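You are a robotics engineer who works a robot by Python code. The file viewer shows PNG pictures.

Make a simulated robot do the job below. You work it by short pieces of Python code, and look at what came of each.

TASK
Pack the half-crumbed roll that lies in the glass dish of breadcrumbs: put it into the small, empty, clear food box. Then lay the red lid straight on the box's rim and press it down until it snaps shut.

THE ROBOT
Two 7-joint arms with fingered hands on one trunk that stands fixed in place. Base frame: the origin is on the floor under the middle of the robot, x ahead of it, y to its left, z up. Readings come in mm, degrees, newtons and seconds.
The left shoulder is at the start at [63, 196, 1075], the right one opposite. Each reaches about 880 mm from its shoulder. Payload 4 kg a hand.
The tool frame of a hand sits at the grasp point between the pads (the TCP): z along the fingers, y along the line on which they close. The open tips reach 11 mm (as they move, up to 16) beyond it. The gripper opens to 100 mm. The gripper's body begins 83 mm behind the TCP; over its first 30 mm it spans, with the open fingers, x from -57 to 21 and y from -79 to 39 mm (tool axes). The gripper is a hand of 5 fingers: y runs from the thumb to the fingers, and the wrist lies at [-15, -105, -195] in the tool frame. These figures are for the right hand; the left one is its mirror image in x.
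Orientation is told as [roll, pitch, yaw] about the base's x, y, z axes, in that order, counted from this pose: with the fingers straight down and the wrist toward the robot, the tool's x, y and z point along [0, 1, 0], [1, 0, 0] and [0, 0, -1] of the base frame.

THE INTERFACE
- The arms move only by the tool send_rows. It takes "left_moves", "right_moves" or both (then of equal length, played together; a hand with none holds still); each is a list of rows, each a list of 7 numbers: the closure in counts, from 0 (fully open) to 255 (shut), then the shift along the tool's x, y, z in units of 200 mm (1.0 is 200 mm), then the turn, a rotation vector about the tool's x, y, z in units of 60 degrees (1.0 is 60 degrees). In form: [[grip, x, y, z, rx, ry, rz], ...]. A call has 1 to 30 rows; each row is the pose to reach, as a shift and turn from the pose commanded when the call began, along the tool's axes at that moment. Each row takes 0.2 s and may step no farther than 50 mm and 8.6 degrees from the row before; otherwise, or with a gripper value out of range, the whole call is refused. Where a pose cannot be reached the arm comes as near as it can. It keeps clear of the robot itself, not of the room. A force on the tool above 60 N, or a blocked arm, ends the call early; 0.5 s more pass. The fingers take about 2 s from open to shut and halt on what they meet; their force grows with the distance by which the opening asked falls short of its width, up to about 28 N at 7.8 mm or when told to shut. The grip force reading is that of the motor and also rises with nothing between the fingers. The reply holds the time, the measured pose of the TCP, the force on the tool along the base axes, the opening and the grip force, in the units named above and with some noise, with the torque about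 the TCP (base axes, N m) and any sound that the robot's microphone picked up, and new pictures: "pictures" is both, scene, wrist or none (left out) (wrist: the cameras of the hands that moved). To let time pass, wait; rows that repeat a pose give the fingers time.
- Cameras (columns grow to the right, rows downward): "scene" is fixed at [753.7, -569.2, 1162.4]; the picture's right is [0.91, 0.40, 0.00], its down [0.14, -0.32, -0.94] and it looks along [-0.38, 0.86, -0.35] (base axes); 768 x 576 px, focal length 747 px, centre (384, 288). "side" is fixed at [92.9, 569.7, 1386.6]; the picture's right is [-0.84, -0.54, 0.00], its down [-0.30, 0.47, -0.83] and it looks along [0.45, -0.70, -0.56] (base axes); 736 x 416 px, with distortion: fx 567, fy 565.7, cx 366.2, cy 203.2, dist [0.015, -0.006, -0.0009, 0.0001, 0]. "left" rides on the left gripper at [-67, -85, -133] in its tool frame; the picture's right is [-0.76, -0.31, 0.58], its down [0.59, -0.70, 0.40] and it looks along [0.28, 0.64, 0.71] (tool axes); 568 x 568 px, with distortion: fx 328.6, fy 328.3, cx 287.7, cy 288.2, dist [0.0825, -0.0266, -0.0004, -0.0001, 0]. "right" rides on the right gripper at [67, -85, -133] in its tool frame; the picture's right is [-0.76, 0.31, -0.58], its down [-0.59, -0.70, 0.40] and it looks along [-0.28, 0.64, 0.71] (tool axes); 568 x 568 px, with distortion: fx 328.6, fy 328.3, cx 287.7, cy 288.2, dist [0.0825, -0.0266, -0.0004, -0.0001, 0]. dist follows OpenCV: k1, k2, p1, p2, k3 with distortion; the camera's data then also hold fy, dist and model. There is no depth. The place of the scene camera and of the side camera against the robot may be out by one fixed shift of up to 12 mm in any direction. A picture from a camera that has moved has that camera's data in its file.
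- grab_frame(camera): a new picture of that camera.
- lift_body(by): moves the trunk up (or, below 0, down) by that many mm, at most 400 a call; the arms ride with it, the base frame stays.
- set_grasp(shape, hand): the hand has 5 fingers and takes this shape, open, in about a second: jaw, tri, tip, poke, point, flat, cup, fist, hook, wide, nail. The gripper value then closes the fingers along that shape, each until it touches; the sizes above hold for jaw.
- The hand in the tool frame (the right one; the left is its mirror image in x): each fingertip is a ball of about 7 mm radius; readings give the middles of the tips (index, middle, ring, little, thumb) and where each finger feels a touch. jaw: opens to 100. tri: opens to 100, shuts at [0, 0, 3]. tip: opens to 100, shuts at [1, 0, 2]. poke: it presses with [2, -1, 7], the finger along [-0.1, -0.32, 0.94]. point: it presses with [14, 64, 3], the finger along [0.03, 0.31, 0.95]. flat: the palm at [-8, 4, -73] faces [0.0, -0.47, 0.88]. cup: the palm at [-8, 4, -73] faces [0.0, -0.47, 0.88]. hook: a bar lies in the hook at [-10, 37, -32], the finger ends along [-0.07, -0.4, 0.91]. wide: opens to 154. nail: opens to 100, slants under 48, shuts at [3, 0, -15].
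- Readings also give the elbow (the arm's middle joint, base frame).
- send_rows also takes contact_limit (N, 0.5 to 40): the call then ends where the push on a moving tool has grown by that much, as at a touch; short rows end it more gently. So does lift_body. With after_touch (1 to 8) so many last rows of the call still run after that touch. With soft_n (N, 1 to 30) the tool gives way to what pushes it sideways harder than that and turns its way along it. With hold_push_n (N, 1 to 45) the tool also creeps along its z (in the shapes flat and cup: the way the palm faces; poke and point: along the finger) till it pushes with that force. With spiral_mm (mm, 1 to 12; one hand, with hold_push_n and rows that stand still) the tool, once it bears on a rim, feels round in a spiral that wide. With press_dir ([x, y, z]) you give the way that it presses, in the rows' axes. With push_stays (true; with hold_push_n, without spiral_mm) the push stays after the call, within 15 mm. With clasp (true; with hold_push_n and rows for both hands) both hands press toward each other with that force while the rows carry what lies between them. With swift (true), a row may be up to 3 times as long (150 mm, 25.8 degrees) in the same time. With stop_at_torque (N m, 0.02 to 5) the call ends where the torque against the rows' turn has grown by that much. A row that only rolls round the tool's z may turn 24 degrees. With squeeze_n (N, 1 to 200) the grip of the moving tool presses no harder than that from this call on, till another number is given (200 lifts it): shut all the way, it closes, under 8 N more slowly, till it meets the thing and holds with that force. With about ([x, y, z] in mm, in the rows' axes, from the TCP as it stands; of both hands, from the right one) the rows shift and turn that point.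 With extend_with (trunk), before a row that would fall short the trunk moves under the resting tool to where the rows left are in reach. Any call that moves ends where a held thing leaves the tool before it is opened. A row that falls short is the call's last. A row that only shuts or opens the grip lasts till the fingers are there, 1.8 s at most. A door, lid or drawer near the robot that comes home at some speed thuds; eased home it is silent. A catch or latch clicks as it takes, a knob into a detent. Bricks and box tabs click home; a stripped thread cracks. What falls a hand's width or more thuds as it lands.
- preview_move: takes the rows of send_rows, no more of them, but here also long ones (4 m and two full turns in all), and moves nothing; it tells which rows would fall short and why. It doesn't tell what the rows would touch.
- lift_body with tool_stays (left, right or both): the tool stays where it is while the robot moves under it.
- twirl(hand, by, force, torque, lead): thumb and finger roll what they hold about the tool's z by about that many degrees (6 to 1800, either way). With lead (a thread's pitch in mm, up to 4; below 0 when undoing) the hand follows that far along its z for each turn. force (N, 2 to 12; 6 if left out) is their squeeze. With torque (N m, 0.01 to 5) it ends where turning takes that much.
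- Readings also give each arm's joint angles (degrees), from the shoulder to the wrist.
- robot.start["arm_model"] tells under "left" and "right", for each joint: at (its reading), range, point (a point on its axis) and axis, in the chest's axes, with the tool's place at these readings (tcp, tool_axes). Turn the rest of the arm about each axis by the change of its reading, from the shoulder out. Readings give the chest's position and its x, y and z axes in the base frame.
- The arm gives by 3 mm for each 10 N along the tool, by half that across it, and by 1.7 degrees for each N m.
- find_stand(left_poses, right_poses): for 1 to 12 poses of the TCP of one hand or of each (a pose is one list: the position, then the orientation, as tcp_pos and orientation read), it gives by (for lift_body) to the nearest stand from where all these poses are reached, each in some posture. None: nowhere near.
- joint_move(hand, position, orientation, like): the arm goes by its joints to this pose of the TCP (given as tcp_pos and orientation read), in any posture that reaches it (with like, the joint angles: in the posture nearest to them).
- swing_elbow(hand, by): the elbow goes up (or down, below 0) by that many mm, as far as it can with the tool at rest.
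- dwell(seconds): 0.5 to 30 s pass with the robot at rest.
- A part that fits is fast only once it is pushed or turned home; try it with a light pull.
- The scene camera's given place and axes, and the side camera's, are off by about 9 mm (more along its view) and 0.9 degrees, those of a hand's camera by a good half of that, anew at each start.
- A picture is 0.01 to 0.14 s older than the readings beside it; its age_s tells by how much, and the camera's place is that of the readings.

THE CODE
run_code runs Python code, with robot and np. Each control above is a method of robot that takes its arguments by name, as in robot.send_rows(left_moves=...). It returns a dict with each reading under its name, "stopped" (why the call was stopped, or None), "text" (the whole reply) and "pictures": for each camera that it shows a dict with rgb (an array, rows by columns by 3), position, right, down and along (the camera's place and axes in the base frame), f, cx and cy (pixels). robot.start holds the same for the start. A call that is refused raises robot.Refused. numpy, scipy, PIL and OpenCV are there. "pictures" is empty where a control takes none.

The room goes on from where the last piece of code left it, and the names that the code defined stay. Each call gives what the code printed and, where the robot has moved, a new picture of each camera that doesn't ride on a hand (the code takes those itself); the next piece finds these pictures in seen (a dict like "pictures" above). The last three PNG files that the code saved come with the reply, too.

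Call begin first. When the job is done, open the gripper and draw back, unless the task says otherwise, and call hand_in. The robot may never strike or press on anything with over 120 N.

Request:
begin()

```text
The code runs in /workdir/runs/start0.
clock: 0.0
left_tcp_pos: [520.2, 352.3, 1094.1]
left_orientation: [0.0, 0.1, 0.0]
left_force: [-0.9, 0.3, 0.5]
left_ft_torque: [0.0, -0.01, -0.02]
left_gripper_width: 99.9
left_finger_force: 0.0
left_shape: jaw
left_fingertips: [[-6.2, 55.2, 0.1], [11.6, 56.2, 3.8], [27.9, 58.0, 0.0], [43.3, 52.9, -21.1], [0.4, -58.1, 2.3]]
left_joint angles: [77.0, 53.9, -17.4, 106.1, 63.9, -115.2, 25.8]
left_elbow: [268.4, 469.3, 1029.2]
right_tcp_pos: [530.3, -87.3, 1089.6]
right_orientation: [0.1, 0.0, 0.0]
right_force: [-0.1, 0.1, -0.4]
right_ft_torque: [-0.02, 0.01, -0.01]
right_gripper_width: 100.0
right_finger_force: 0.1
right_shape: jaw
right_fingertips: [[6.6, 54.9, 0.3], [-10.8, 56.8, 4.3], [-28.2, 57.0, 0.3], [-43.1, 53.2, -20.2], [0.2, -58.5, 3.4]]
right_joint angles: [97.7, 30.5, -50.9, 110.1, 63.6, -115.2, 62.4]
right_elbow: [371.7, -350.1, 1092.5]
trunk travel left (down, up): [-275.0, 472.0]
chest position: [43.0, 0.3, 1078.2]
chest axes: [[0.9897, 0.0004, -0.1429], [-0.0004, 1.0, -0.0001], [0.1429, 0.0001, 0.9897]]
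at 0 s; pictures: scene, side
```

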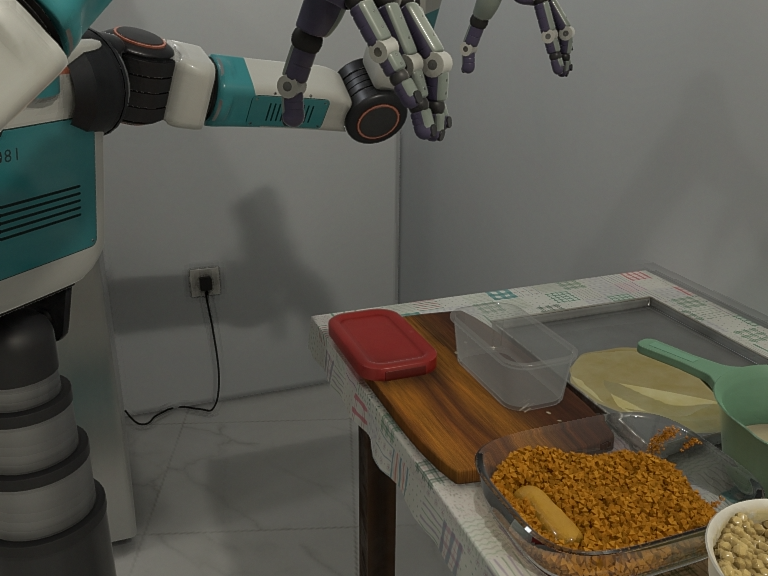

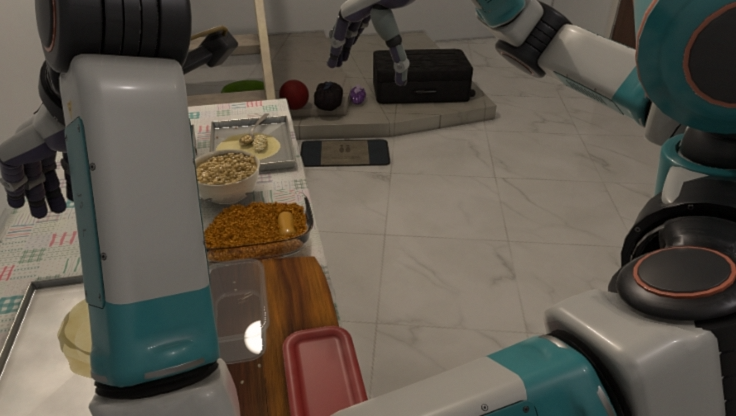

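```python
from PIL import Image
import cv2, json
print(robot.start.keys())
for c in ['left','right','scene']:
    r=robot.grab_frame(camera=c)
    print(r.keys())
    p=r['pictures'][c]
    print({k:v for k,v in p.items() if k!='rgb'})
    Image.fromarray(p['rgb']).resize((p['rgb'].shape[1]*2,p['rgb'].shape[0]*2),Image.LANCZOS).save(f'{c}.png')
print(robot.start['arm_model'])
```

```text
dict_keys(['stopped', 'text', 'clock', 'left_tcp_pos', 'left_orientation', 'left_force', 'left_ft_torque', 'left_gripper_width', 'left_finger_force', 'left_shape', 'left_fingertips', 'left_joint angles', 'left_elbow', 'right_tcp_pos', 'right_orientation', 'right_force', 'right_ft_torque', 'right_gripper_width', 'right_finger_force', 'right_shape', 'right_fingertips', 'right_joint angles', 'right_elbow', 'trunk travel left (down, up)', 'chest position', 'chest axes', 'pictures', 'arm_model'])
dict_keys(['stopped', 'text', 'taken', 'pictures'])
{'position': array([ 435.9,  284.4, 1227.1]), 'right': array([-0.3081, -0.7565, -0.577 ]), 'down': array([-0.7032,  0.5896, -0.3973]), 'along': array([ 0.6406,  0.2833, -0.7137]), 'f': 328.6, 'cx': 287.7, 'cy': 288.2, 'fy': 328.3, 'dist': array([ 0.0825, -0.0266, -0.0004, -0.0001,  0.    ]), 'model': 'radial', 'age_s': 0.031}
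dict_keys(['stopped', 'text', 'taken', 'pictures'])
{'position': array([ 447.9,  -21.5, 1223.8]), 'right': array([ 0.307 , -0.7568,  0.5772]), 'down': array([-0.7024, -0.5893, -0.3992]), 'along': array([ 0.6422, -0.2829, -0.7124]), 'f': 328.6, 'cx': 287.7, 'cy': 288.2, 'fy': 328.3, 'dist': array([ 0.0825, -0.0266, -0.0004, -0.0001,  0.    ]), 'model': 'radial', 'age_s': 0.038}
dict_keys(['stopped', 'text', 'taken', 'pictures'])
{'position': array([ 753.7, -569.2, 1162.4]), 'right': array([0.9148, 0.4039, 0.    ]), 'down': array([ 0.1422, -0.322 , -0.936 ]), 'along': array([-0.3781,  0.8562, -0.352 ]), 'f': 747.4, 'cx': 384.0, 'cy': 288.0, 'age_s': 0.017}
{'left': {'at': [76.97, 53.91, -17.38, 106.09, 63.89, -115.16, 25.77], 'range': [[-66.0, 170.0], [-23.0, 147.0], [-147.0, 147.0], [2.0, 144.0], [-164.0, 164.0], [-115.0, 115.0], [-172.0, 172.0]], 'point': [[19.5, 125.1, 0.3], [19.5, 196.1, 0.3], [78.6, 279.3, -13.4], [230.1, 468.1, -18.6], [278.4, 450.4, 74.0], [337.3, 365.7, 263.1], [376.3, 365.7, 224.3]], 'axis': [[0.0, -1.0, -0.0001], [0.225, -0.0001, 0.9744], [-0.5739, -0.8081, 0.1325], [0.6843, -0.5621, -0.4646], [-0.2732, 0.3931, -0.878], [-0.3059, -0.9008, -0.3081], [-0.7093, -0.0002, 0.7049]], 'slides': [False, False, False, False, False, False, False], 'tcp': [469.1, 350.7, 85.1], 'tool_axes': [[-0.0005, 1.0, -0.0003], [0.9898, 0.0006, 0.1422], [0.1422, -0.0002, -0.9898]]}, 'right': {'at': [97.71, 30.47, -50.9, 110.1, 63.58, -115.17, 62.44], 'range': [[-66.0, 170.0], [-23.0, 147.0], [-147.0, 147.0], [2.0, 144.0], [-164.0, 164.0], [-115.0, 115.0], [-172.0, 172.0]], 'point': [[19.5, -125.3, 0.2], [19.5, -196.3, 0.2], [107.4, -248.5, 12.2], [321.9, -349.9, 60.7], [348.7, -276.1, 131.6], [347.2, -103.2, 260.2], [386.2, -103.2, 221.4]], 'axis': [[0.0, -1.0, -0.0001],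 [0.1347, 0.0001, -0.9909], [0.8541, -0.507, 0.116], [-0.4214, -0.5437, 0.7259], [-0.0072, 0.8024, 0.5968], [0.6247, -0.4624, 0.6292], [0.7097, 0.0003, -0.7045]], 'slides': [False, False, False, False, False, False, False], 'tcp': [479.2, -88.2, 82.2], 'tool_axes': [[-0.0004, 1.0, 0.0], [0.9897, 0.0004, 0.1429], [0.1429, 0.0001, -0.9897]]}}
at 0 s; pictures: left.png, right.png, scene.png
```

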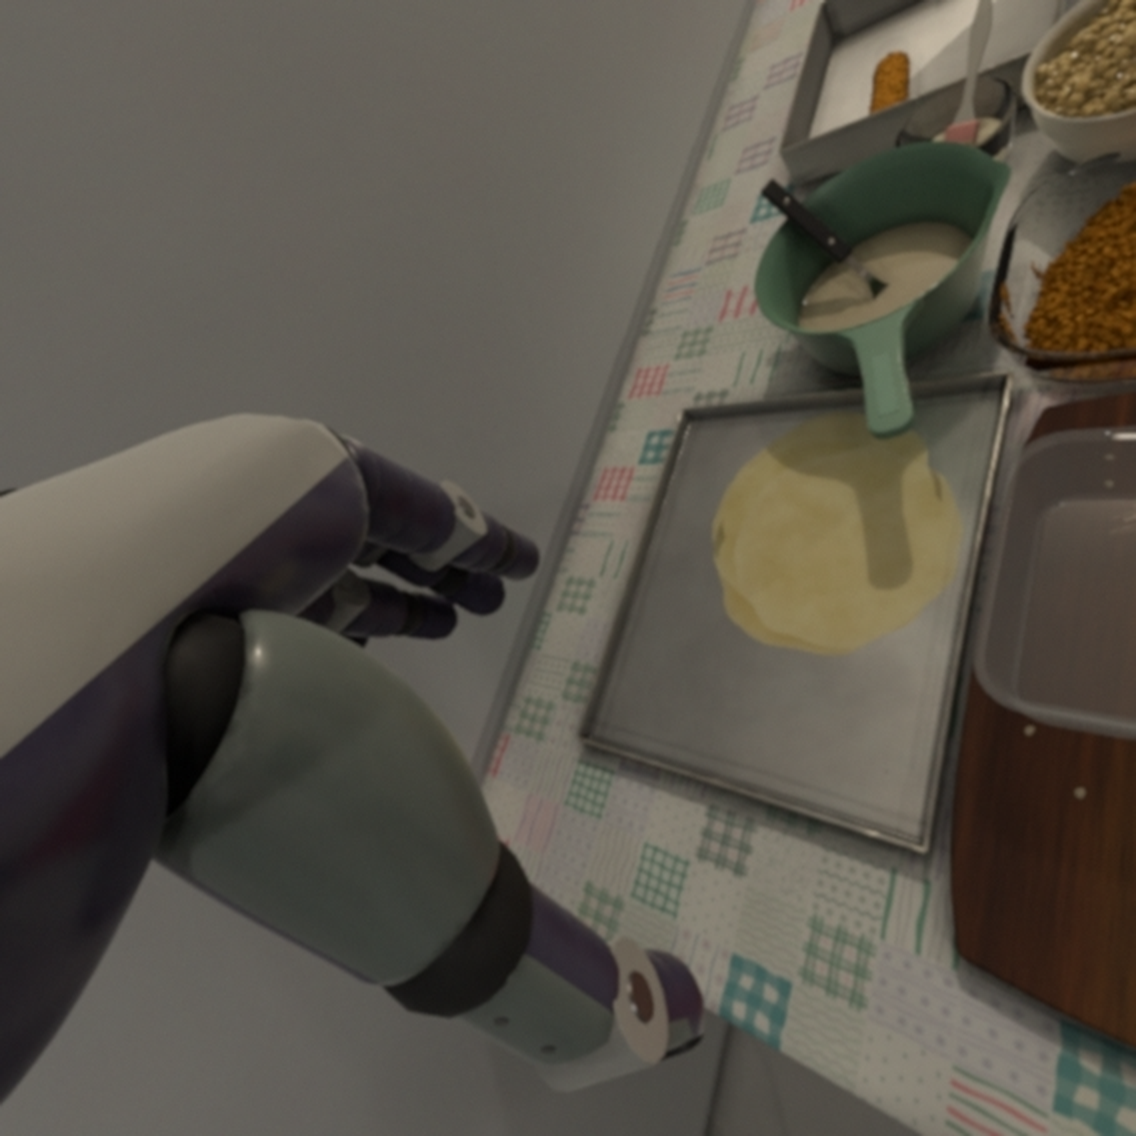

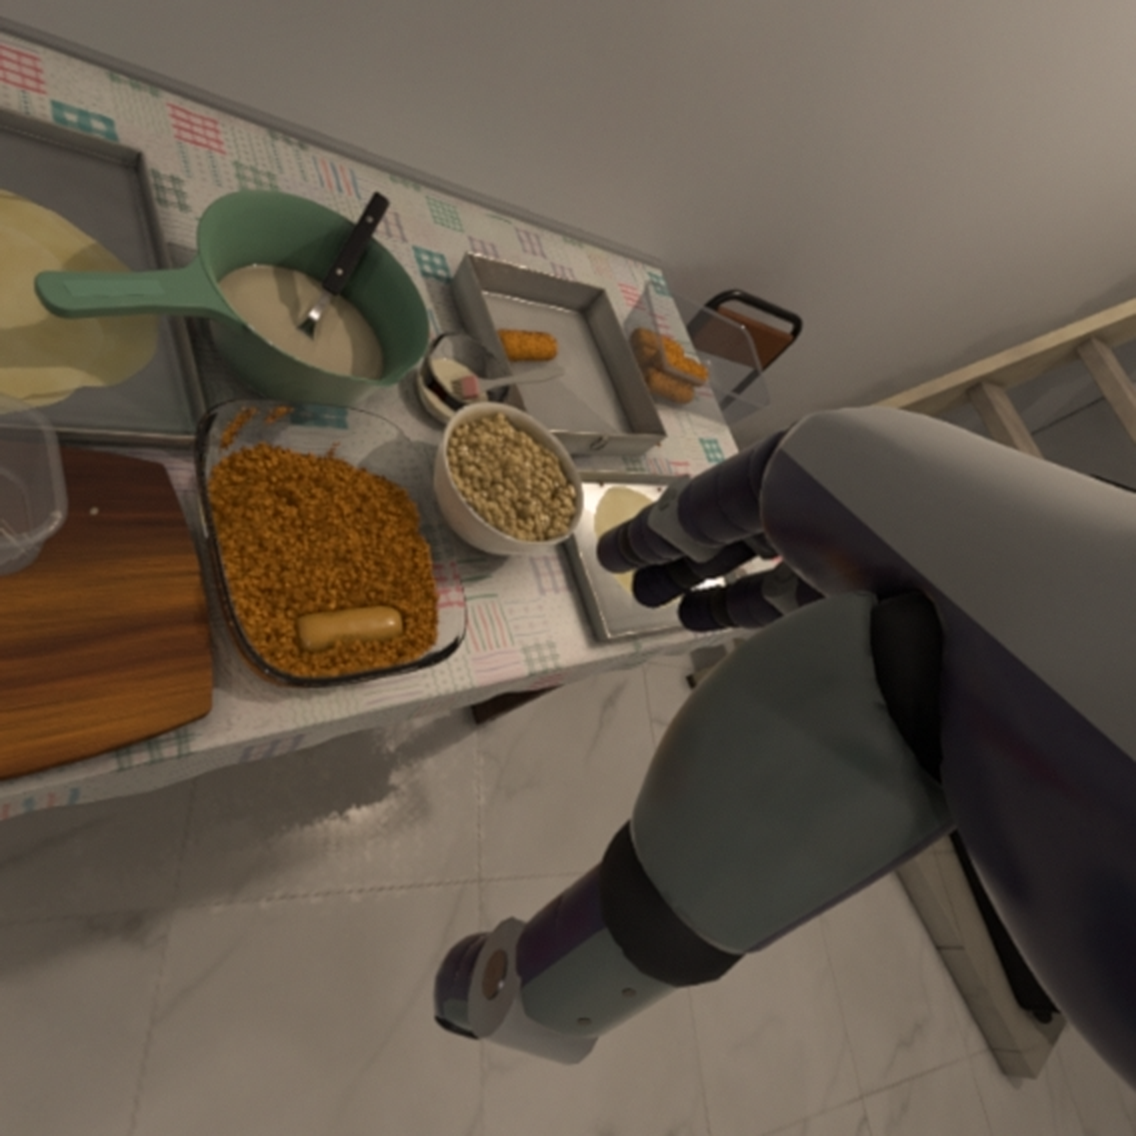

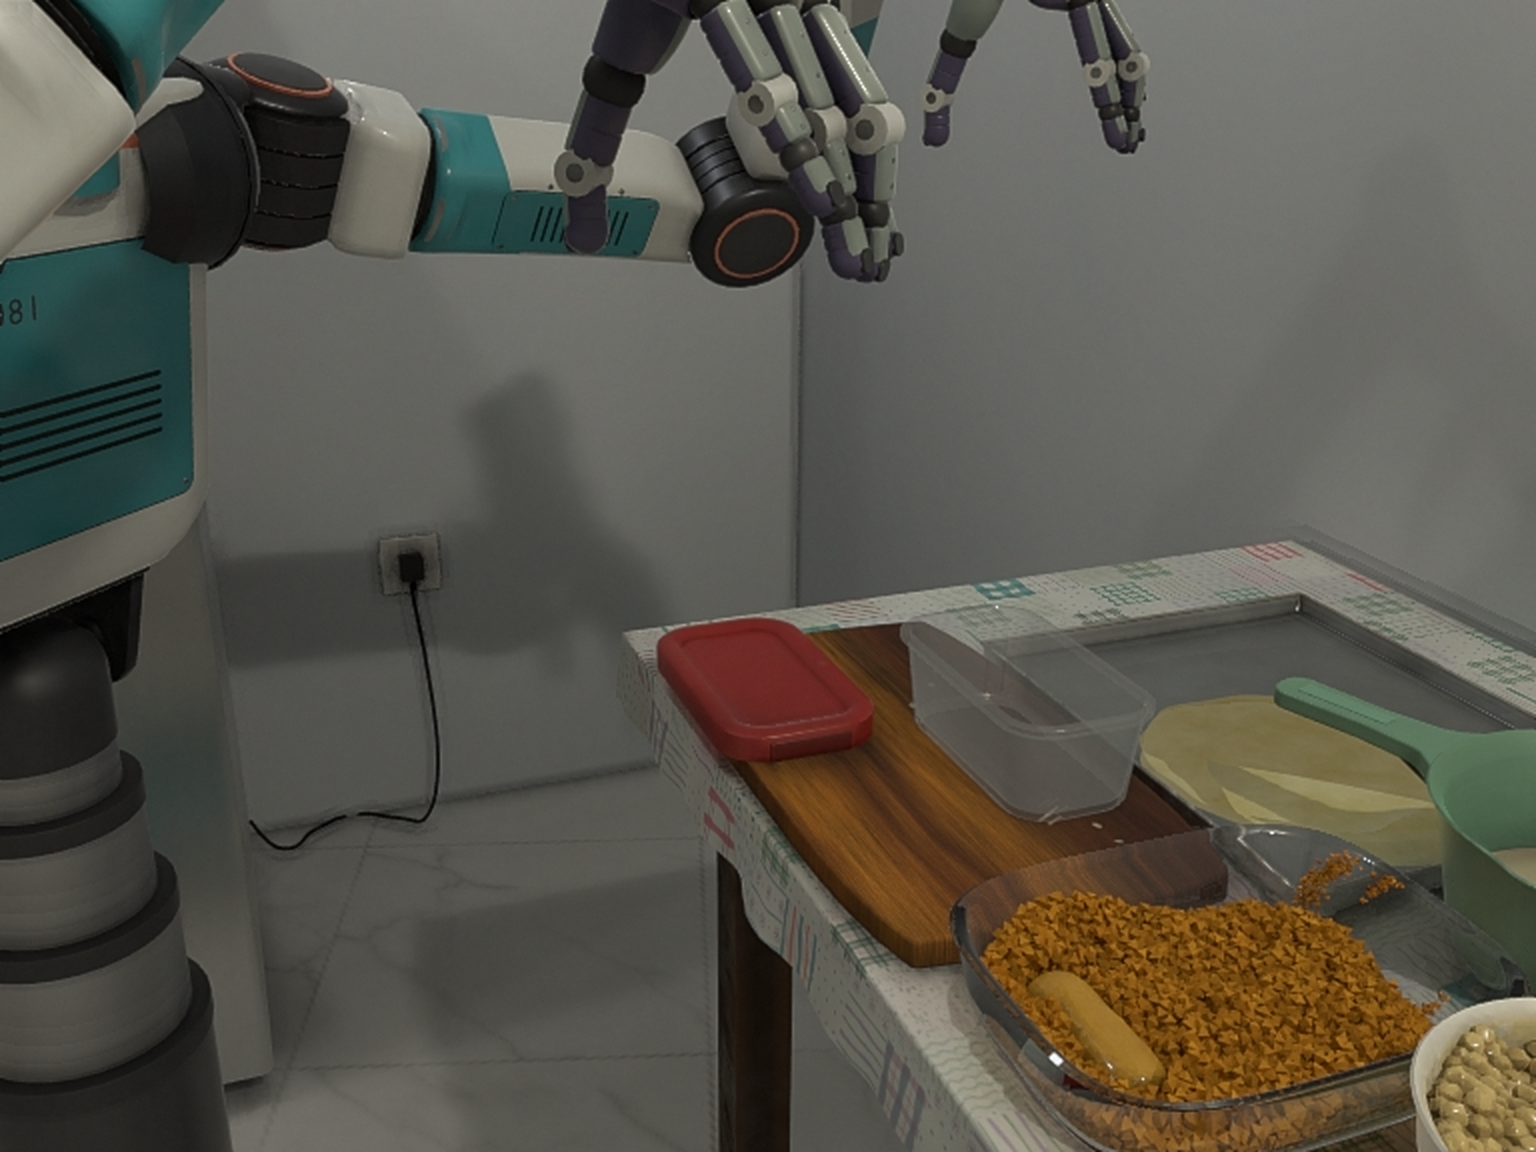

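```python
from scipy.spatial.transform import Rotation as Rot
from scipy.optimize import least_squares
from PIL import ImageDraw
np.set_printoptions(precision=1,suppress=True,linewidth=160)
R0=np.array([[0,1,0],[1,0,0],[0,0,-1]],float).T
def o2R(o): return Rot.from_euler('xyz',o,degrees=True).as_matrix()@R0
def R2o(R): return Rot.from_matrix(R@R0.T).as_euler('xyz',degrees=True)
def camK(p): return np.array([[p['f'],0,p['cx']],[0,p.get('fy',p['f']),p['cy']],[0,0,1.]])
def camD(p): return np.array(p.get('dist',np.zeros(5)),float)
def camR(p): return np.array([p['right'],p['down'],p['along']],float).T
def ray(p,uv):
    n=cv2.undistortPoints(np.array([[uv]],float),camK(p),camD(p))[0,0]
    d=camR(p)@np.array([n[0],n[1],1]); return np.array(p['position'],float),d/np.linalg.norm(d)
def proj(p,X):
    X=np.atleast_2d(np.array(X,float)); Xc=(X-p['position'])@camR(p)
    return cv2.projectPoints(Xc,np.zeros(3),np.zeros(3),camK(p),camD(p))[0][:,0]
def onz(p,uv,z):
    o,d=ray(p,uv); return o+d*(z-o[2])/d[2]
def tri(obs):
    A=np.zeros((3,3));b=np.zeros(3)
    rs=[ray(p,uv) for p,uv in obs]
    for o,d in rs:
        M=np.eye(3)-np.outer(d,d);A+=M;b+=M@o
    X=np.linalg.solve(A,b)
    return X,[round(float(np.linalg.norm(np.cross(X-o,d))),1) for o,d in rs]
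def grab(c): return robot.grab_frame(camera=c)['pictures'][c]
def crop(p,box,s,name,grid=20,pts=None,gain=1.0):
    x0,y0,x1,y1=box
    a=np.clip(p['rgb'].astype(float)*gain,0,255).astype(np.uint8)
    im=Image.fromarray(a).crop(box).resize((int((x1-x0)*s),int((y1-y0)*s)),Image.BICUBIC)
    d=ImageDraw.Draw(im)
    if grid:
        for x in range((x0//grid+1)*grid,x1,grid):
            X=(x-x0+.5)*s; d.line([(X,0),(X,8)],fill=(255,255,0)); d.text((X+2,8),str(x),fill=(255,255,0))
        for y in range((y0//grid+1)*grid,y1,grid):
            Y=(y-y0+.5)*s; d.line([(0,Y),(8,Y)],fill=(255,255,0)); d.text((10,Y-5),str(y),fill=(255,255,0))
    if pts is not None:
        for u,v in pts:
            X=(u-x0+.5)*s;Y=(v-y0+.5)*s; d.ellipse([X-1.2,Y-1.2,X+1.2,Y+1.2],fill=(0,255,255))
    im.save(name); return im
P0={c:grab(c) for c in ['left','right','scene','side']}
S,Sd,L,Rr=P0['scene'],P0['side'],P0['left'],P0['right']
print('roll end L',tri([(S,(524,493)),(Rr,(153,316)),(Sd,(286,232))]))
print('roll end R',tri([(S,(574,534)),(Rr,(197,311)),(Sd,(285,214))]))
print('crumb',tri([(S,(548.5,412.5)),(Rr,(47,255.5)),(L,(554.5,241.5))]))
print('crumb',tri([(S,(559,421)),(Rr,(47,255.5)),(L,(554.5,228))]))
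print('crumb',tri([(S,(548.5,412.5)),(L,(554.5,241.5))]))
print('crumb',tri([(S,(559,421)),(L,(554.5,228))]))
print('tray corner',tri([(S,(650,298)),(L,(292,370))]))
print('handle',tri([(S,(640,345)),(L,(444,214)),(Rr,(20,145))]))
crop(S,(300,280,620,450),4,'a.png')
crop(Sd,(180,180,400,416),4,'b.png')
crop(Rr,(80,180,260,360),5,'c.png')
```

```text
roll end L (array([651.7, -35.5, 780.7]), [4.7, 4.3, 0.6])
roll end R (array([695.5, -79. , 781.4]), [1.8, 2.9, 4.7])
crumb (array([643.7, 115.5, 770.6]), [7.7, 12.6, 9.4])
crumb (array([652.8, 110. , 769.2]), [4.4, 2.6, 3.7])
crumb (array([637.6, 123.9, 769. ]), [3.1, 3.1])
crumb (array([651.6, 111.9, 768.9]), [3.7, 3.7])
tray corner (array([698. , 522.3, 762.6]), [0.2, 0.2])
handle (array([717.6, 194.3, 833.4]), [7.4, 5.1, 2.8])
at 0 s; pictures: a.png, b.png, c.png
```

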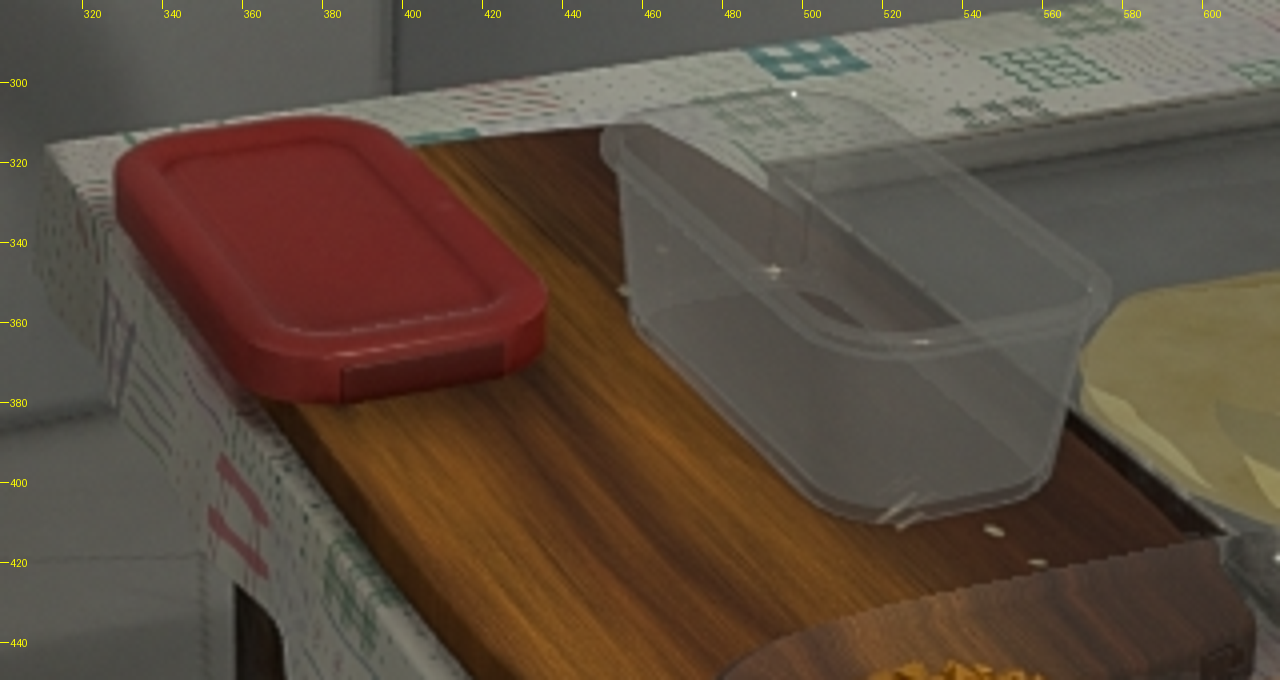

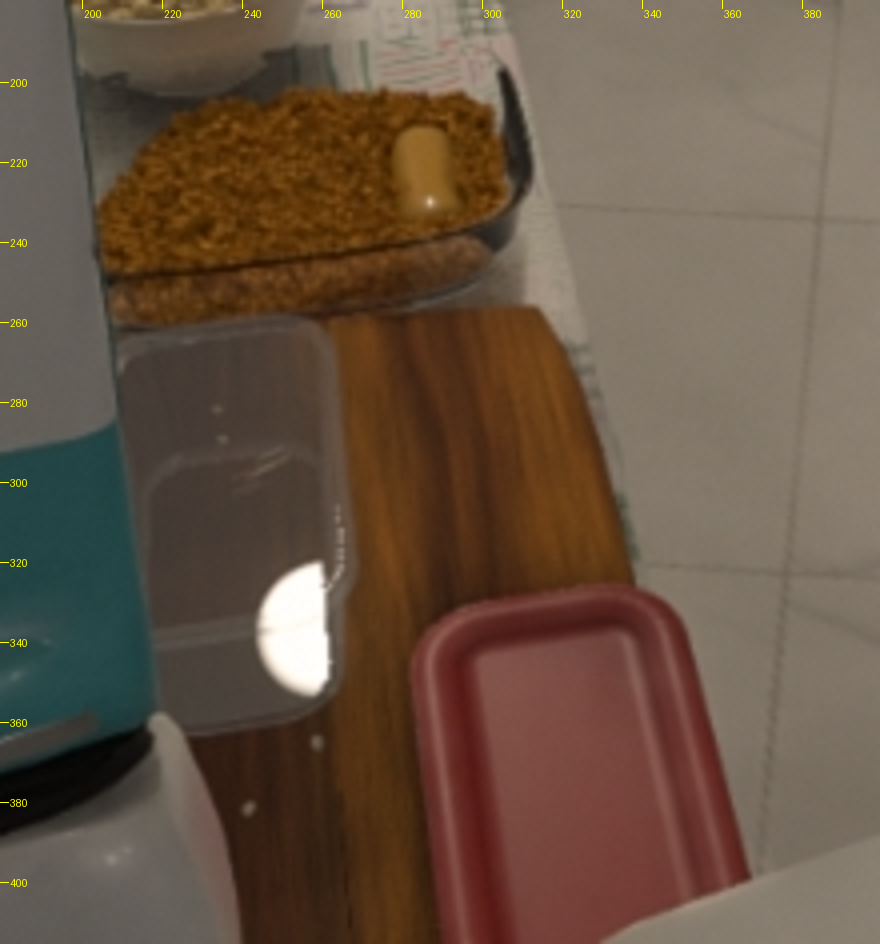

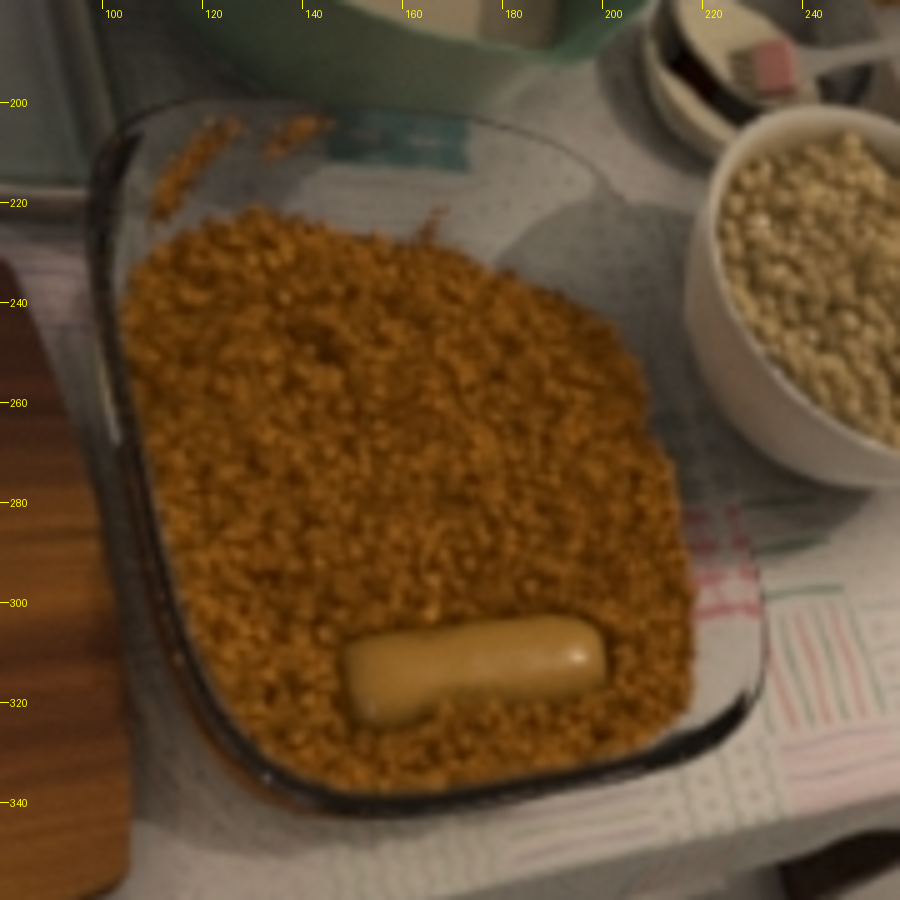

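```python
def ortho(p,z,xr,yr,res=1.0,gain=1.0):
    # image: up = +x, left = +y
    xs=np.arange(xr[1],xr[0],-res); ys=np.arange(yr[1],yr[0],-res)
    Y,X=np.meshgrid(ys,xs)
    W=np.stack([X.ravel(),Y.ravel(),np.full(X.size,z)],1)
    Xc=(W-p['position'])@camR(p)
    x=Xc[:,0]/Xc[:,2];y=Xc[:,1]/Xc[:,2]; r2=x*x+y*y
    k1,k2,p1,p2,k3=camD(p); f=1+k1*r2+k2*r2**2+k3*r2**3
    xd=x*f+2*p1*x*y+p2*(r2+2*x*x); yd=y*f+p1*(r2+2*y*y)+2*p2*x*y
    K=camK(p);u=K[0,0]*xd+K[0,2];v=K[1,1]*yd+K[1,2]
    bad=(Xc[:,2]<=0)|(r2>2.2);u[bad]=-10
    a=cv2.remap(p['rgb'],u.reshape(X.shape).astype(np.float32),v.reshape(X.shape).astype(np.float32),cv2.INTER_CUBIC)
    return np.clip(a*float(gain),0,255).astype(np.uint8)
def orthoim(p,z,xr,yr,res=1.0,g=50,gain=1.0,polys=()):
    im=Image.fromarray(ortho(p,z,xr,yr,res,gain));d=ImageDraw.Draw(im)
    for x in range(int(np.ceil(xr[0]/g))*g,int(xr[1]),g):
        for y in range(int(np.ceil(yr[0]/g))*g,int(yr[1]),g):
            U=(yr[1]-y)/res;V=(xr[1]-x)/res; d.line([(U-2,V),(U+2,V)],fill=(0,255,255));d.line([(U,V-2),(U,V+2)],fill=(0,255,255))
        d.text((2,(xr[1]-x)/res-5),str(x),fill=(255,255,0))
    for y in range(int(np.ceil(yr[0]/g))*g,int(yr[1]),g): d.text(((yr[1]-y)/res-8,2),str(y),fill=(255,255,0))
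    for pl in polys:
        for q in pl:
            U=(yr[1]-q[1])/res;V=(xr[1]-q[0])/res; d.ellipse([U-1,V-1,U+1,V+1],fill=(0,255,0))
    return im
def hcat(ims,name):
    W=sum(i.width for i in ims);H=max(i.height for i in ims);o=Image.new('RGB',(W,H));x=0
    for i in ims:o.paste(i,(x,0));x+=i.width
    o.save(name)
hcat([orthoim(p,775,(300,900),(-200,500),1.0,gain=1.3) for p in (S,Sd)],'a.png')
hcat([orthoim(p,775,(300,900),(-200,500),1.0,gain=1.3) for p in (L,Rr)],'b.png')
```

```text
at 0 s; pictures: a.png, b.png
```

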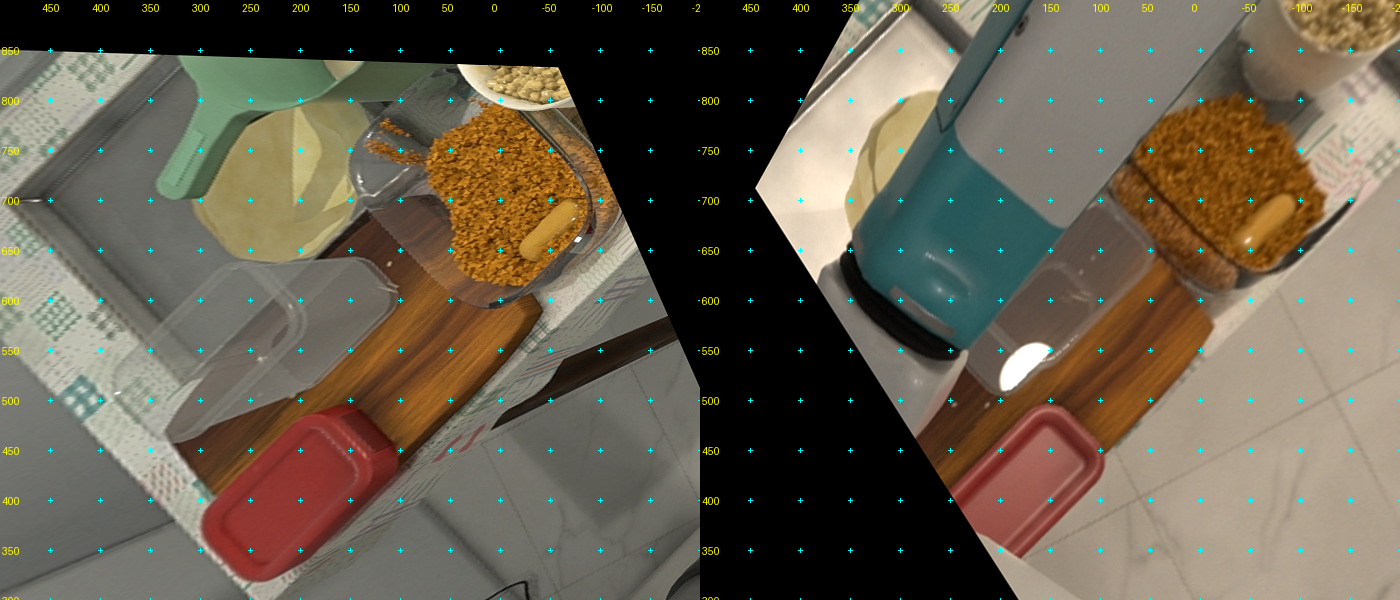

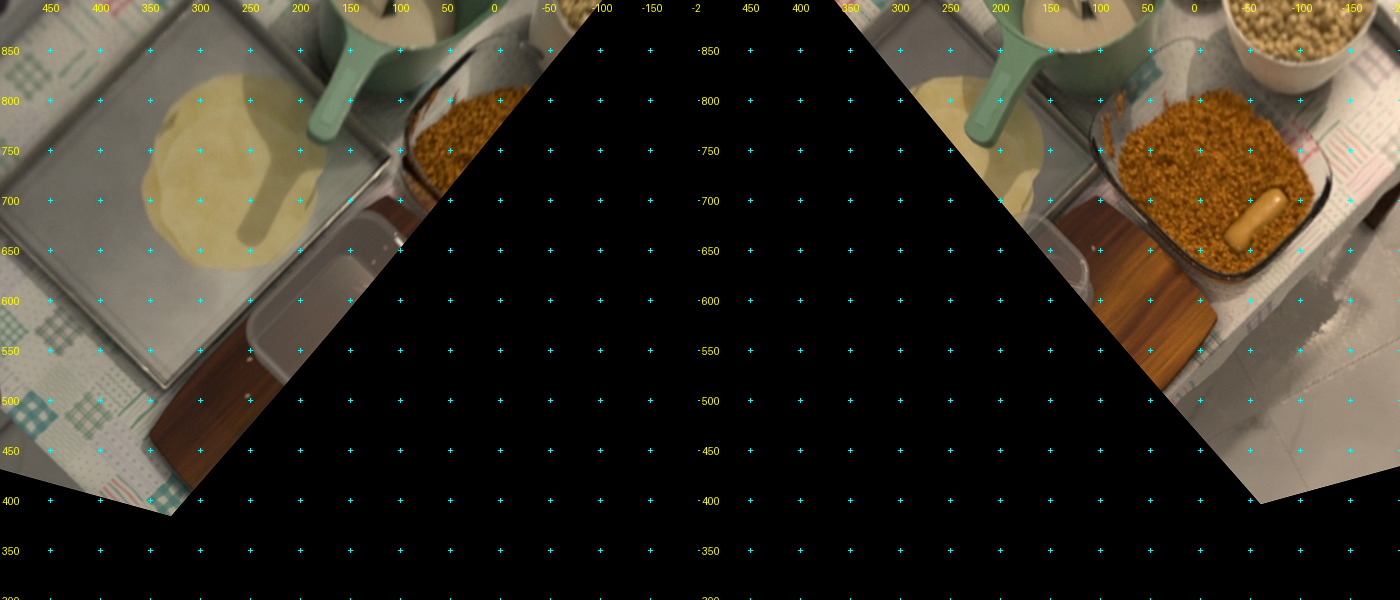

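```python
import time
last=dict(robot.start)
grip={'left':0,'right':0}
def upd(r):
    for k,v in r.items():
        if k!='pictures': last[k]=v
    return r
def pose(h): return np.array(last[h+'_tcp_pos'],float),o2R(last[h+'_orientation'])
def show(h,r=None):
    r=r or last
    print(h,'pos',np.array(r[h+'_tcp_pos']),'ori',np.array(r[h+'_orientation']),'F',np.array(r[h+'_force']),'T',r[h+'_ft_torque'],'w',r[h+'_gripper_width'],'ff',r[h+'_finger_force'],'stop',r.get('stopped'))
def mkrows(h,pos=None,ori=None,g=None,step=30,astep=6,hold=0,frm=None):
    p,R=frm if frm is not None else pose(h)
    pos=p if pos is None else np.array(pos,float)
    Rt=R if ori is None else (o2R(ori) if np.ndim(ori)==1 else ori)
    d=R.T@(pos-p); rv=Rot.from_matrix(R.T@Rt).as_rotvec(degrees=True)
    n=int(max(1,np.ceil(np.linalg.norm(d)/step),np.ceil(np.linalg.norm(rv)/astep)))
    g=grip[h] if g is None else g
    rows=[[float(g)]+list(d*(i/n)/200)+list(rv*(i/n)/60) for i in range(1,n+1)]
    return rows+[rows[-1]]*hold
def move(h,pos=None,ori=None,g=None,step=30,astep=6,hold=0,quiet=False,**kw):
    rows=mkrows(h,pos,ori,g,step,astep,hold)
    assert len(rows)<=30,len(rows)
    if g is not None: grip[h]=g
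    r=upd(robot.send_rows(**{h+'_moves':[[float(x) for x in q] for q in rows]},**kw))
    if not quiet: show(h,r)
    return r
def prev(h,pos,ori):
    r=robot.preview_move(**{h+'_moves':[[float(x) for x in q] for q in mkrows(h,pos,ori,step=45,astep=8)]}); print(r['text']); return r
for ps in ([[678,-60,780,0,0,45],[678,-60,900,0,0,45]],[[575,180,790,0,0,45],[575,180,900,0,0,45]],[[410,188,780,0,0,45],[410,188,900,0,0,45],[575,180,840,0,0,45],[575,180,900,0,0,45]]):
    print(robot.find_stand(right_poses=ps)['text'])
    print('L',robot.find_stand(left_poses=ps)['text'])
prev('right',[678,-60,790],[0,0,45])
prev('right',[575,180,790],[0,0,45])
prev('right',[410,188,790],[0,0,45])
```

```text
by: -100.0
L by: None
by: -100.0
L by: 0.0
by: -100.0
L by: 0.0
every row is in reach
right fingertips at the last pose, as now bent (base frame): [[712.0, -18.0, 791.0], [725.0, -29.0, 787.0], [737.0, -41.0, 791.0], [745.0, -54.0, 812.0], [636.0, -102.0, 788.0]]
every row is in reach
right fingertips at the last pose, as now bent (base frame): [[608.0, 222.0, 791.0], [622.0, 211.0, 787.0], [634.0, 199.0, 791.0], [642.0, 186.0, 812.0], [533.0, 138.0, 788.0]]
every row is in reach
right fingertips at the last pose, as now bent (base frame): [[443.0, 230.0, 791.0], [457.0, 219.0, 787.0], [469.0, 207.0, 791.0], [477.0, 194.0, 812.0], [368.0, 146.0, 788.0]]
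at 0 s; pictures: scene, side
```

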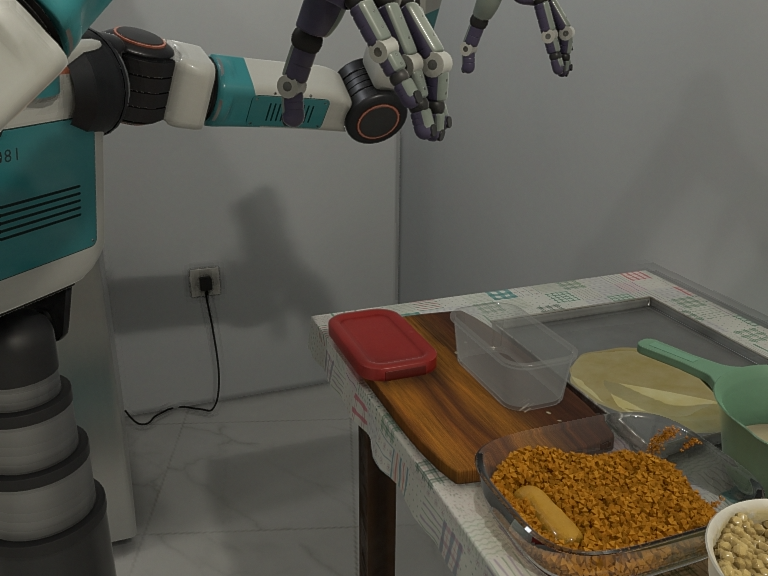

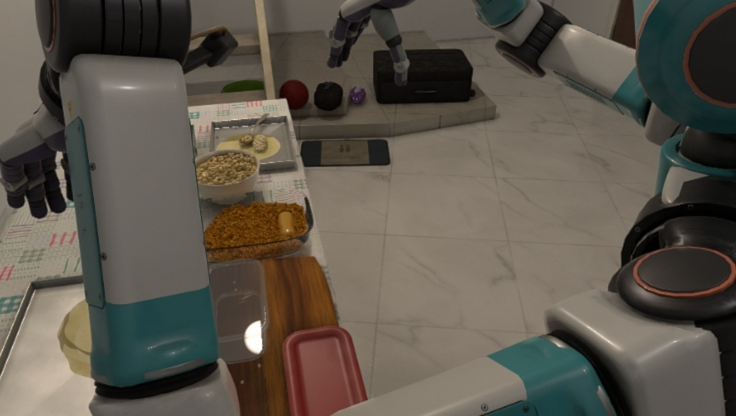

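```python
V=[]  # hand camera views
def snap(h,tag=''):
    r=upd(robot.dwell(seconds=0.5))
    p=grab(h); p['hand']=h; p['tcp'],p['Rt']=pose(h); p['tag']=tag; V.append(p); return p
def sv(p,name,s=2,gain=1.2):
    Image.fromarray(np.clip(p['rgb']*float(gain),0,255).astype(np.uint8)).resize((p['rgb'].shape[1]*s,p['rgb'].shape[0]*s),Image.BICUBIC).save(name)
snap('left');snap('right')
prev('left',[400,330,1020],[0,0,-30])
move('left',[400,330,1020],[0,0,-30])
p=snap('left'); sv(p,'a.png')
```

```text
every row is in reach
left fingertips at the last pose, as now bent (base frame): [[444.0, 296.0, 1021.0], [455.0, 310.0, 1017.0], [464.0, 324.0, 1021.0], [467.0, 339.0, 1042.0], [349.0, 357.0, 1018.0]]
left pos [ 397.6  329.8 1021.1] ori [  0.   -0.2 -29.6] F [-0.3 -0.3  0.4] T [0.0, 0.0, -0.01] w 99.9 ff 0.0 stop None
at 3 s; pictures: scene, side, a.png
```

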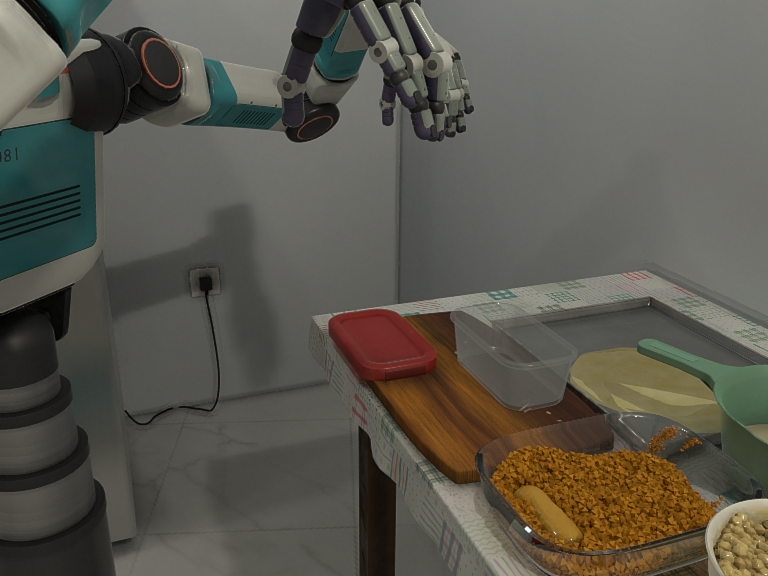

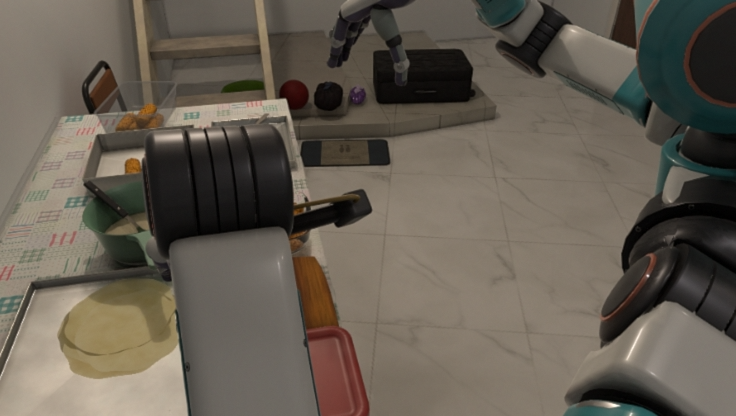

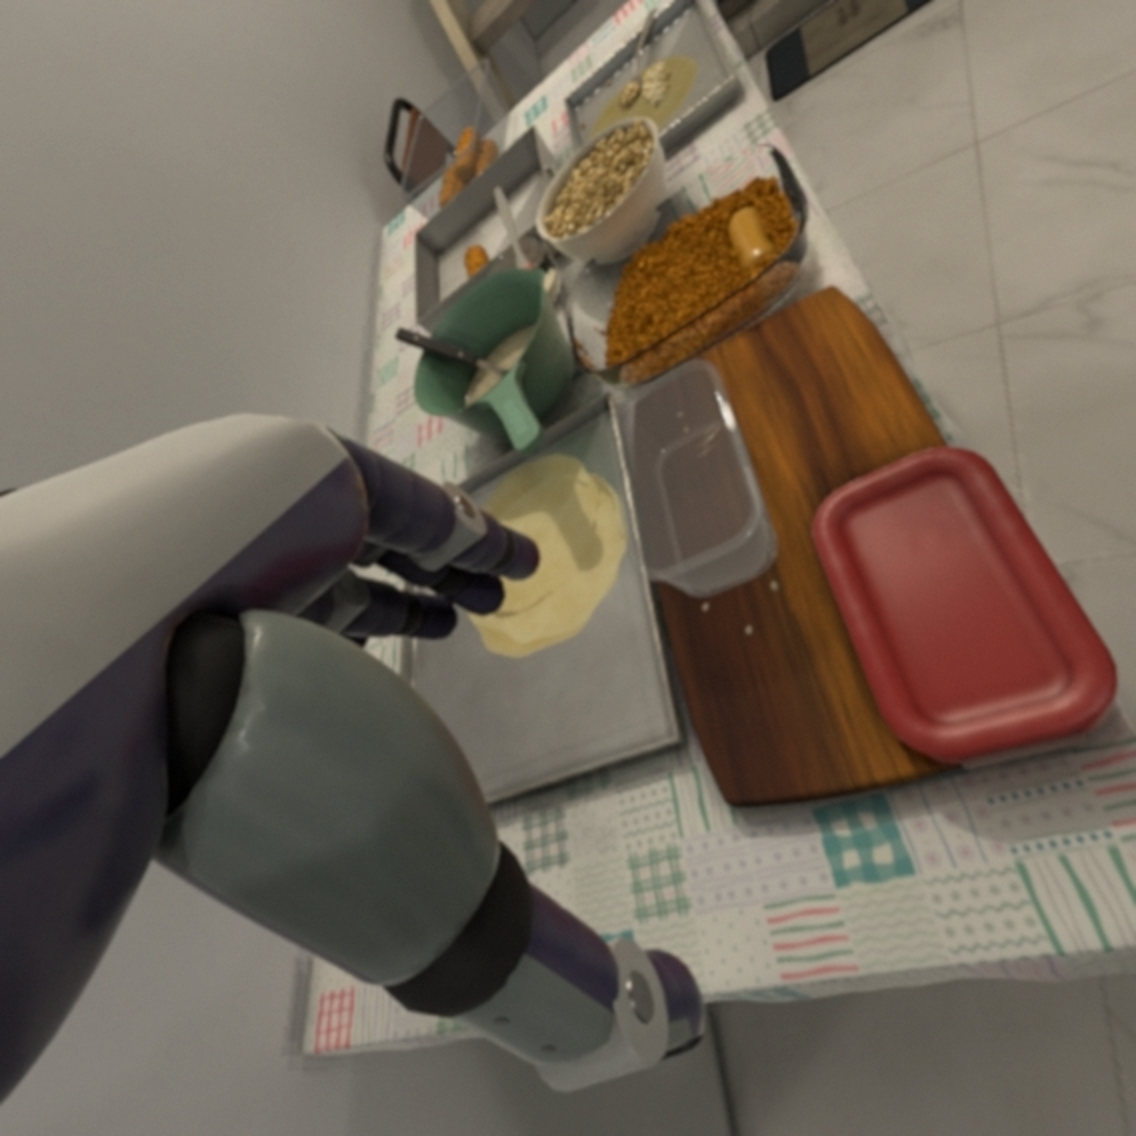

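```python
ims=[]
for pos,ori in [([470,290,960],[0,0,-30]),([560,270,960],[0,10,-45]),([440,260,940],[0,20,-60]),([400,340,930],[0,0,-60])]:
    r=robot.preview_move(left_moves=[[float(x) for x in q] for q in mkrows('left',pos,ori)])
    if not r['text'].startswith('every row'): print(pos,r['text']); continue
    move('left',pos,ori)
    p=snap('left'); ims.append(Image.fromarray(p['rgb']))
hcat(ims[:2],'a.png');hcat(ims[2:],'b.png')
```

```text
left pos [468.8 291.  960. ] ori [  0.    0.1 -29.8] F [ 0.5  0.4 -0.4] T [-0.04, 0.01, 0.02] w 99.9 ff 0.1 stop None
left pos [559.4 270.1 959.2] ori [ -0.2  10.3 -45. ] F [ 0.6 -0.1 -1.1] T [-0.02, -0.01, -0.02] w 99.9 ff 0.0 stop None
left pos [439.1 261.1 939.5] ori [  0.4  20.1 -59.9] F [-0.3  0.   0. ] T [0.01, 0.01, 0.01] w 99.9 ff 0.1 stop None
left pos [399.4 340.7 930.4] ori [ -0.2  -0.1 -60.2] F [ 0.   0.7 -0.1] T [0.01, 0.0, 0.01] w 99.9 ff 0.0 stop None
at 12 s; pictures: scene, side, a.png, b.png
```

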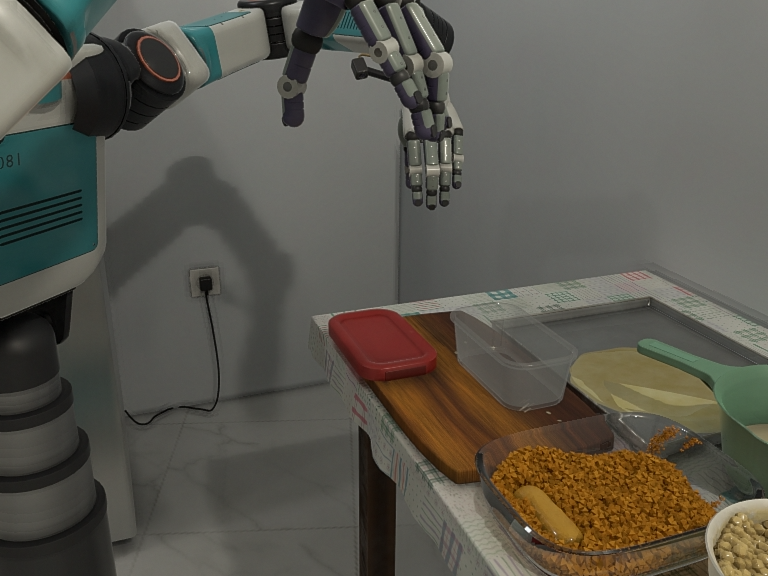

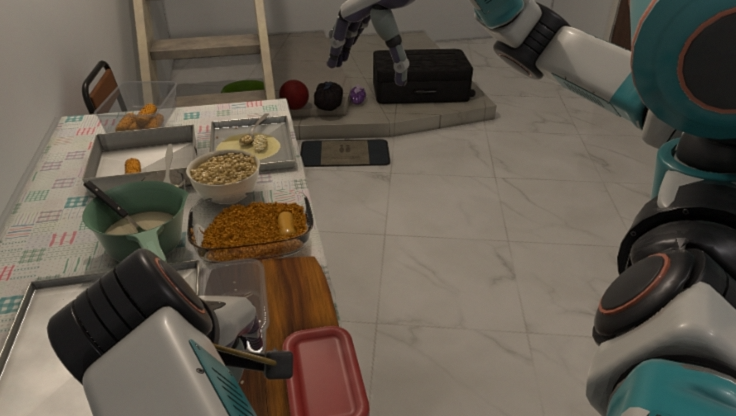

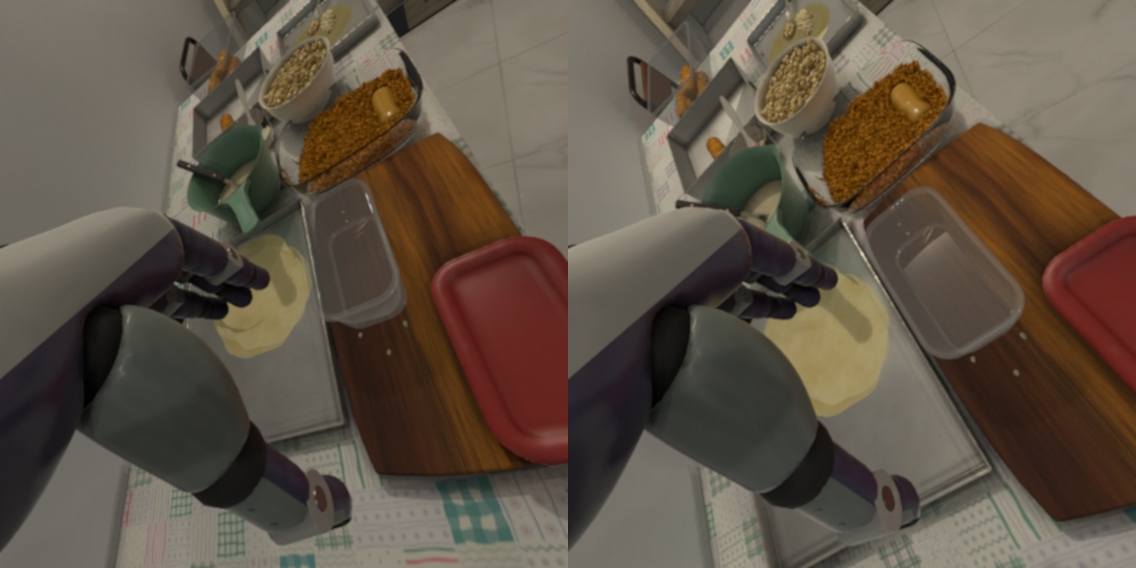

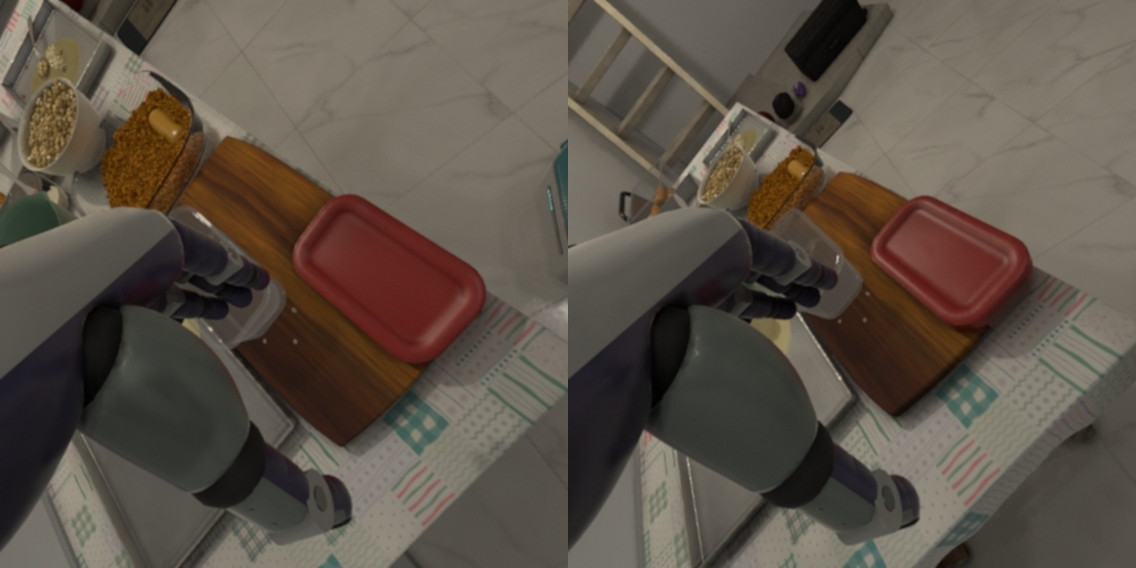

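```python
crop(V[-1],(280,170,500,360),5,'c.png',gain=1.5)
r=prev('left',[430,560,1000],[0,0,0])
move('left',[430,560,1000],[0,0,0])
ims=[]
for pos,ori in [([620,-70,960],[0,0,20]),([690,-80,900],[0,0,45]),([620,40,950],[0,0,45]),([590,120,930],[0,0,45])]:
    r=robot.preview_move(right_moves=[[float(x) for x in q] for q in mkrows('right',pos,ori)])
    if not r['text'].startswith('every row'): print(pos,r['text']); continue
    move('right',pos,ori)
    p=snap('right'); ims.append(Image.fromarray(p['rgb']))
hcat(ims[:2],'a.png');hcat(ims[2:],'b.png')
```

```text
every row is in reach
left fingertips at the last pose, as now bent (base frame): [[485.0, 555.0, 1001.0], [487.0, 572.0, 997.0], [488.0, 589.0, 1001.0], [484.0, 604.0, 1022.0], [372.0, 561.0, 998.0]]
left pos [ 428.4  562.1 1001. ] ori [-0.2  0.2  0.3] F [ 0.7  0.9 -0.4] T [0.03, -0.01, 0.02] w 99.9 ff 0.1 stop None
right pos [619.3 -70.6 959.9] ori [ 0.   0.1 19.8] F [ 0.  -0.6 -0.2] T [0.01, 0.0, 0.0] w 100.0 ff 0.1 stop None
right pos [691.  -79.2 900.4] ori [ 0.1 -0.5 45.1] F [0.2 0.4 0.1] T [0.0, 0.01, -0.01] w 100.0 ff 0.1 stop None
right pos [618.3  41.  951.3] ori [ 0.1  0.  45. ] F [-0.2  0.1  0.1] T [-0.02, -0.01, 0.01] w 100.0 ff 0.0 stop None
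right pos [591.2 119.2 929.4] ori [-0.1  0.2 45.4] F [-0.6  0.5  0.1] T [-0.01, 0.02, 0.03] w 100.0 ff 0.0 stop None
at 24 s; pictures: scene, side, c.png, a.png, b.png
```

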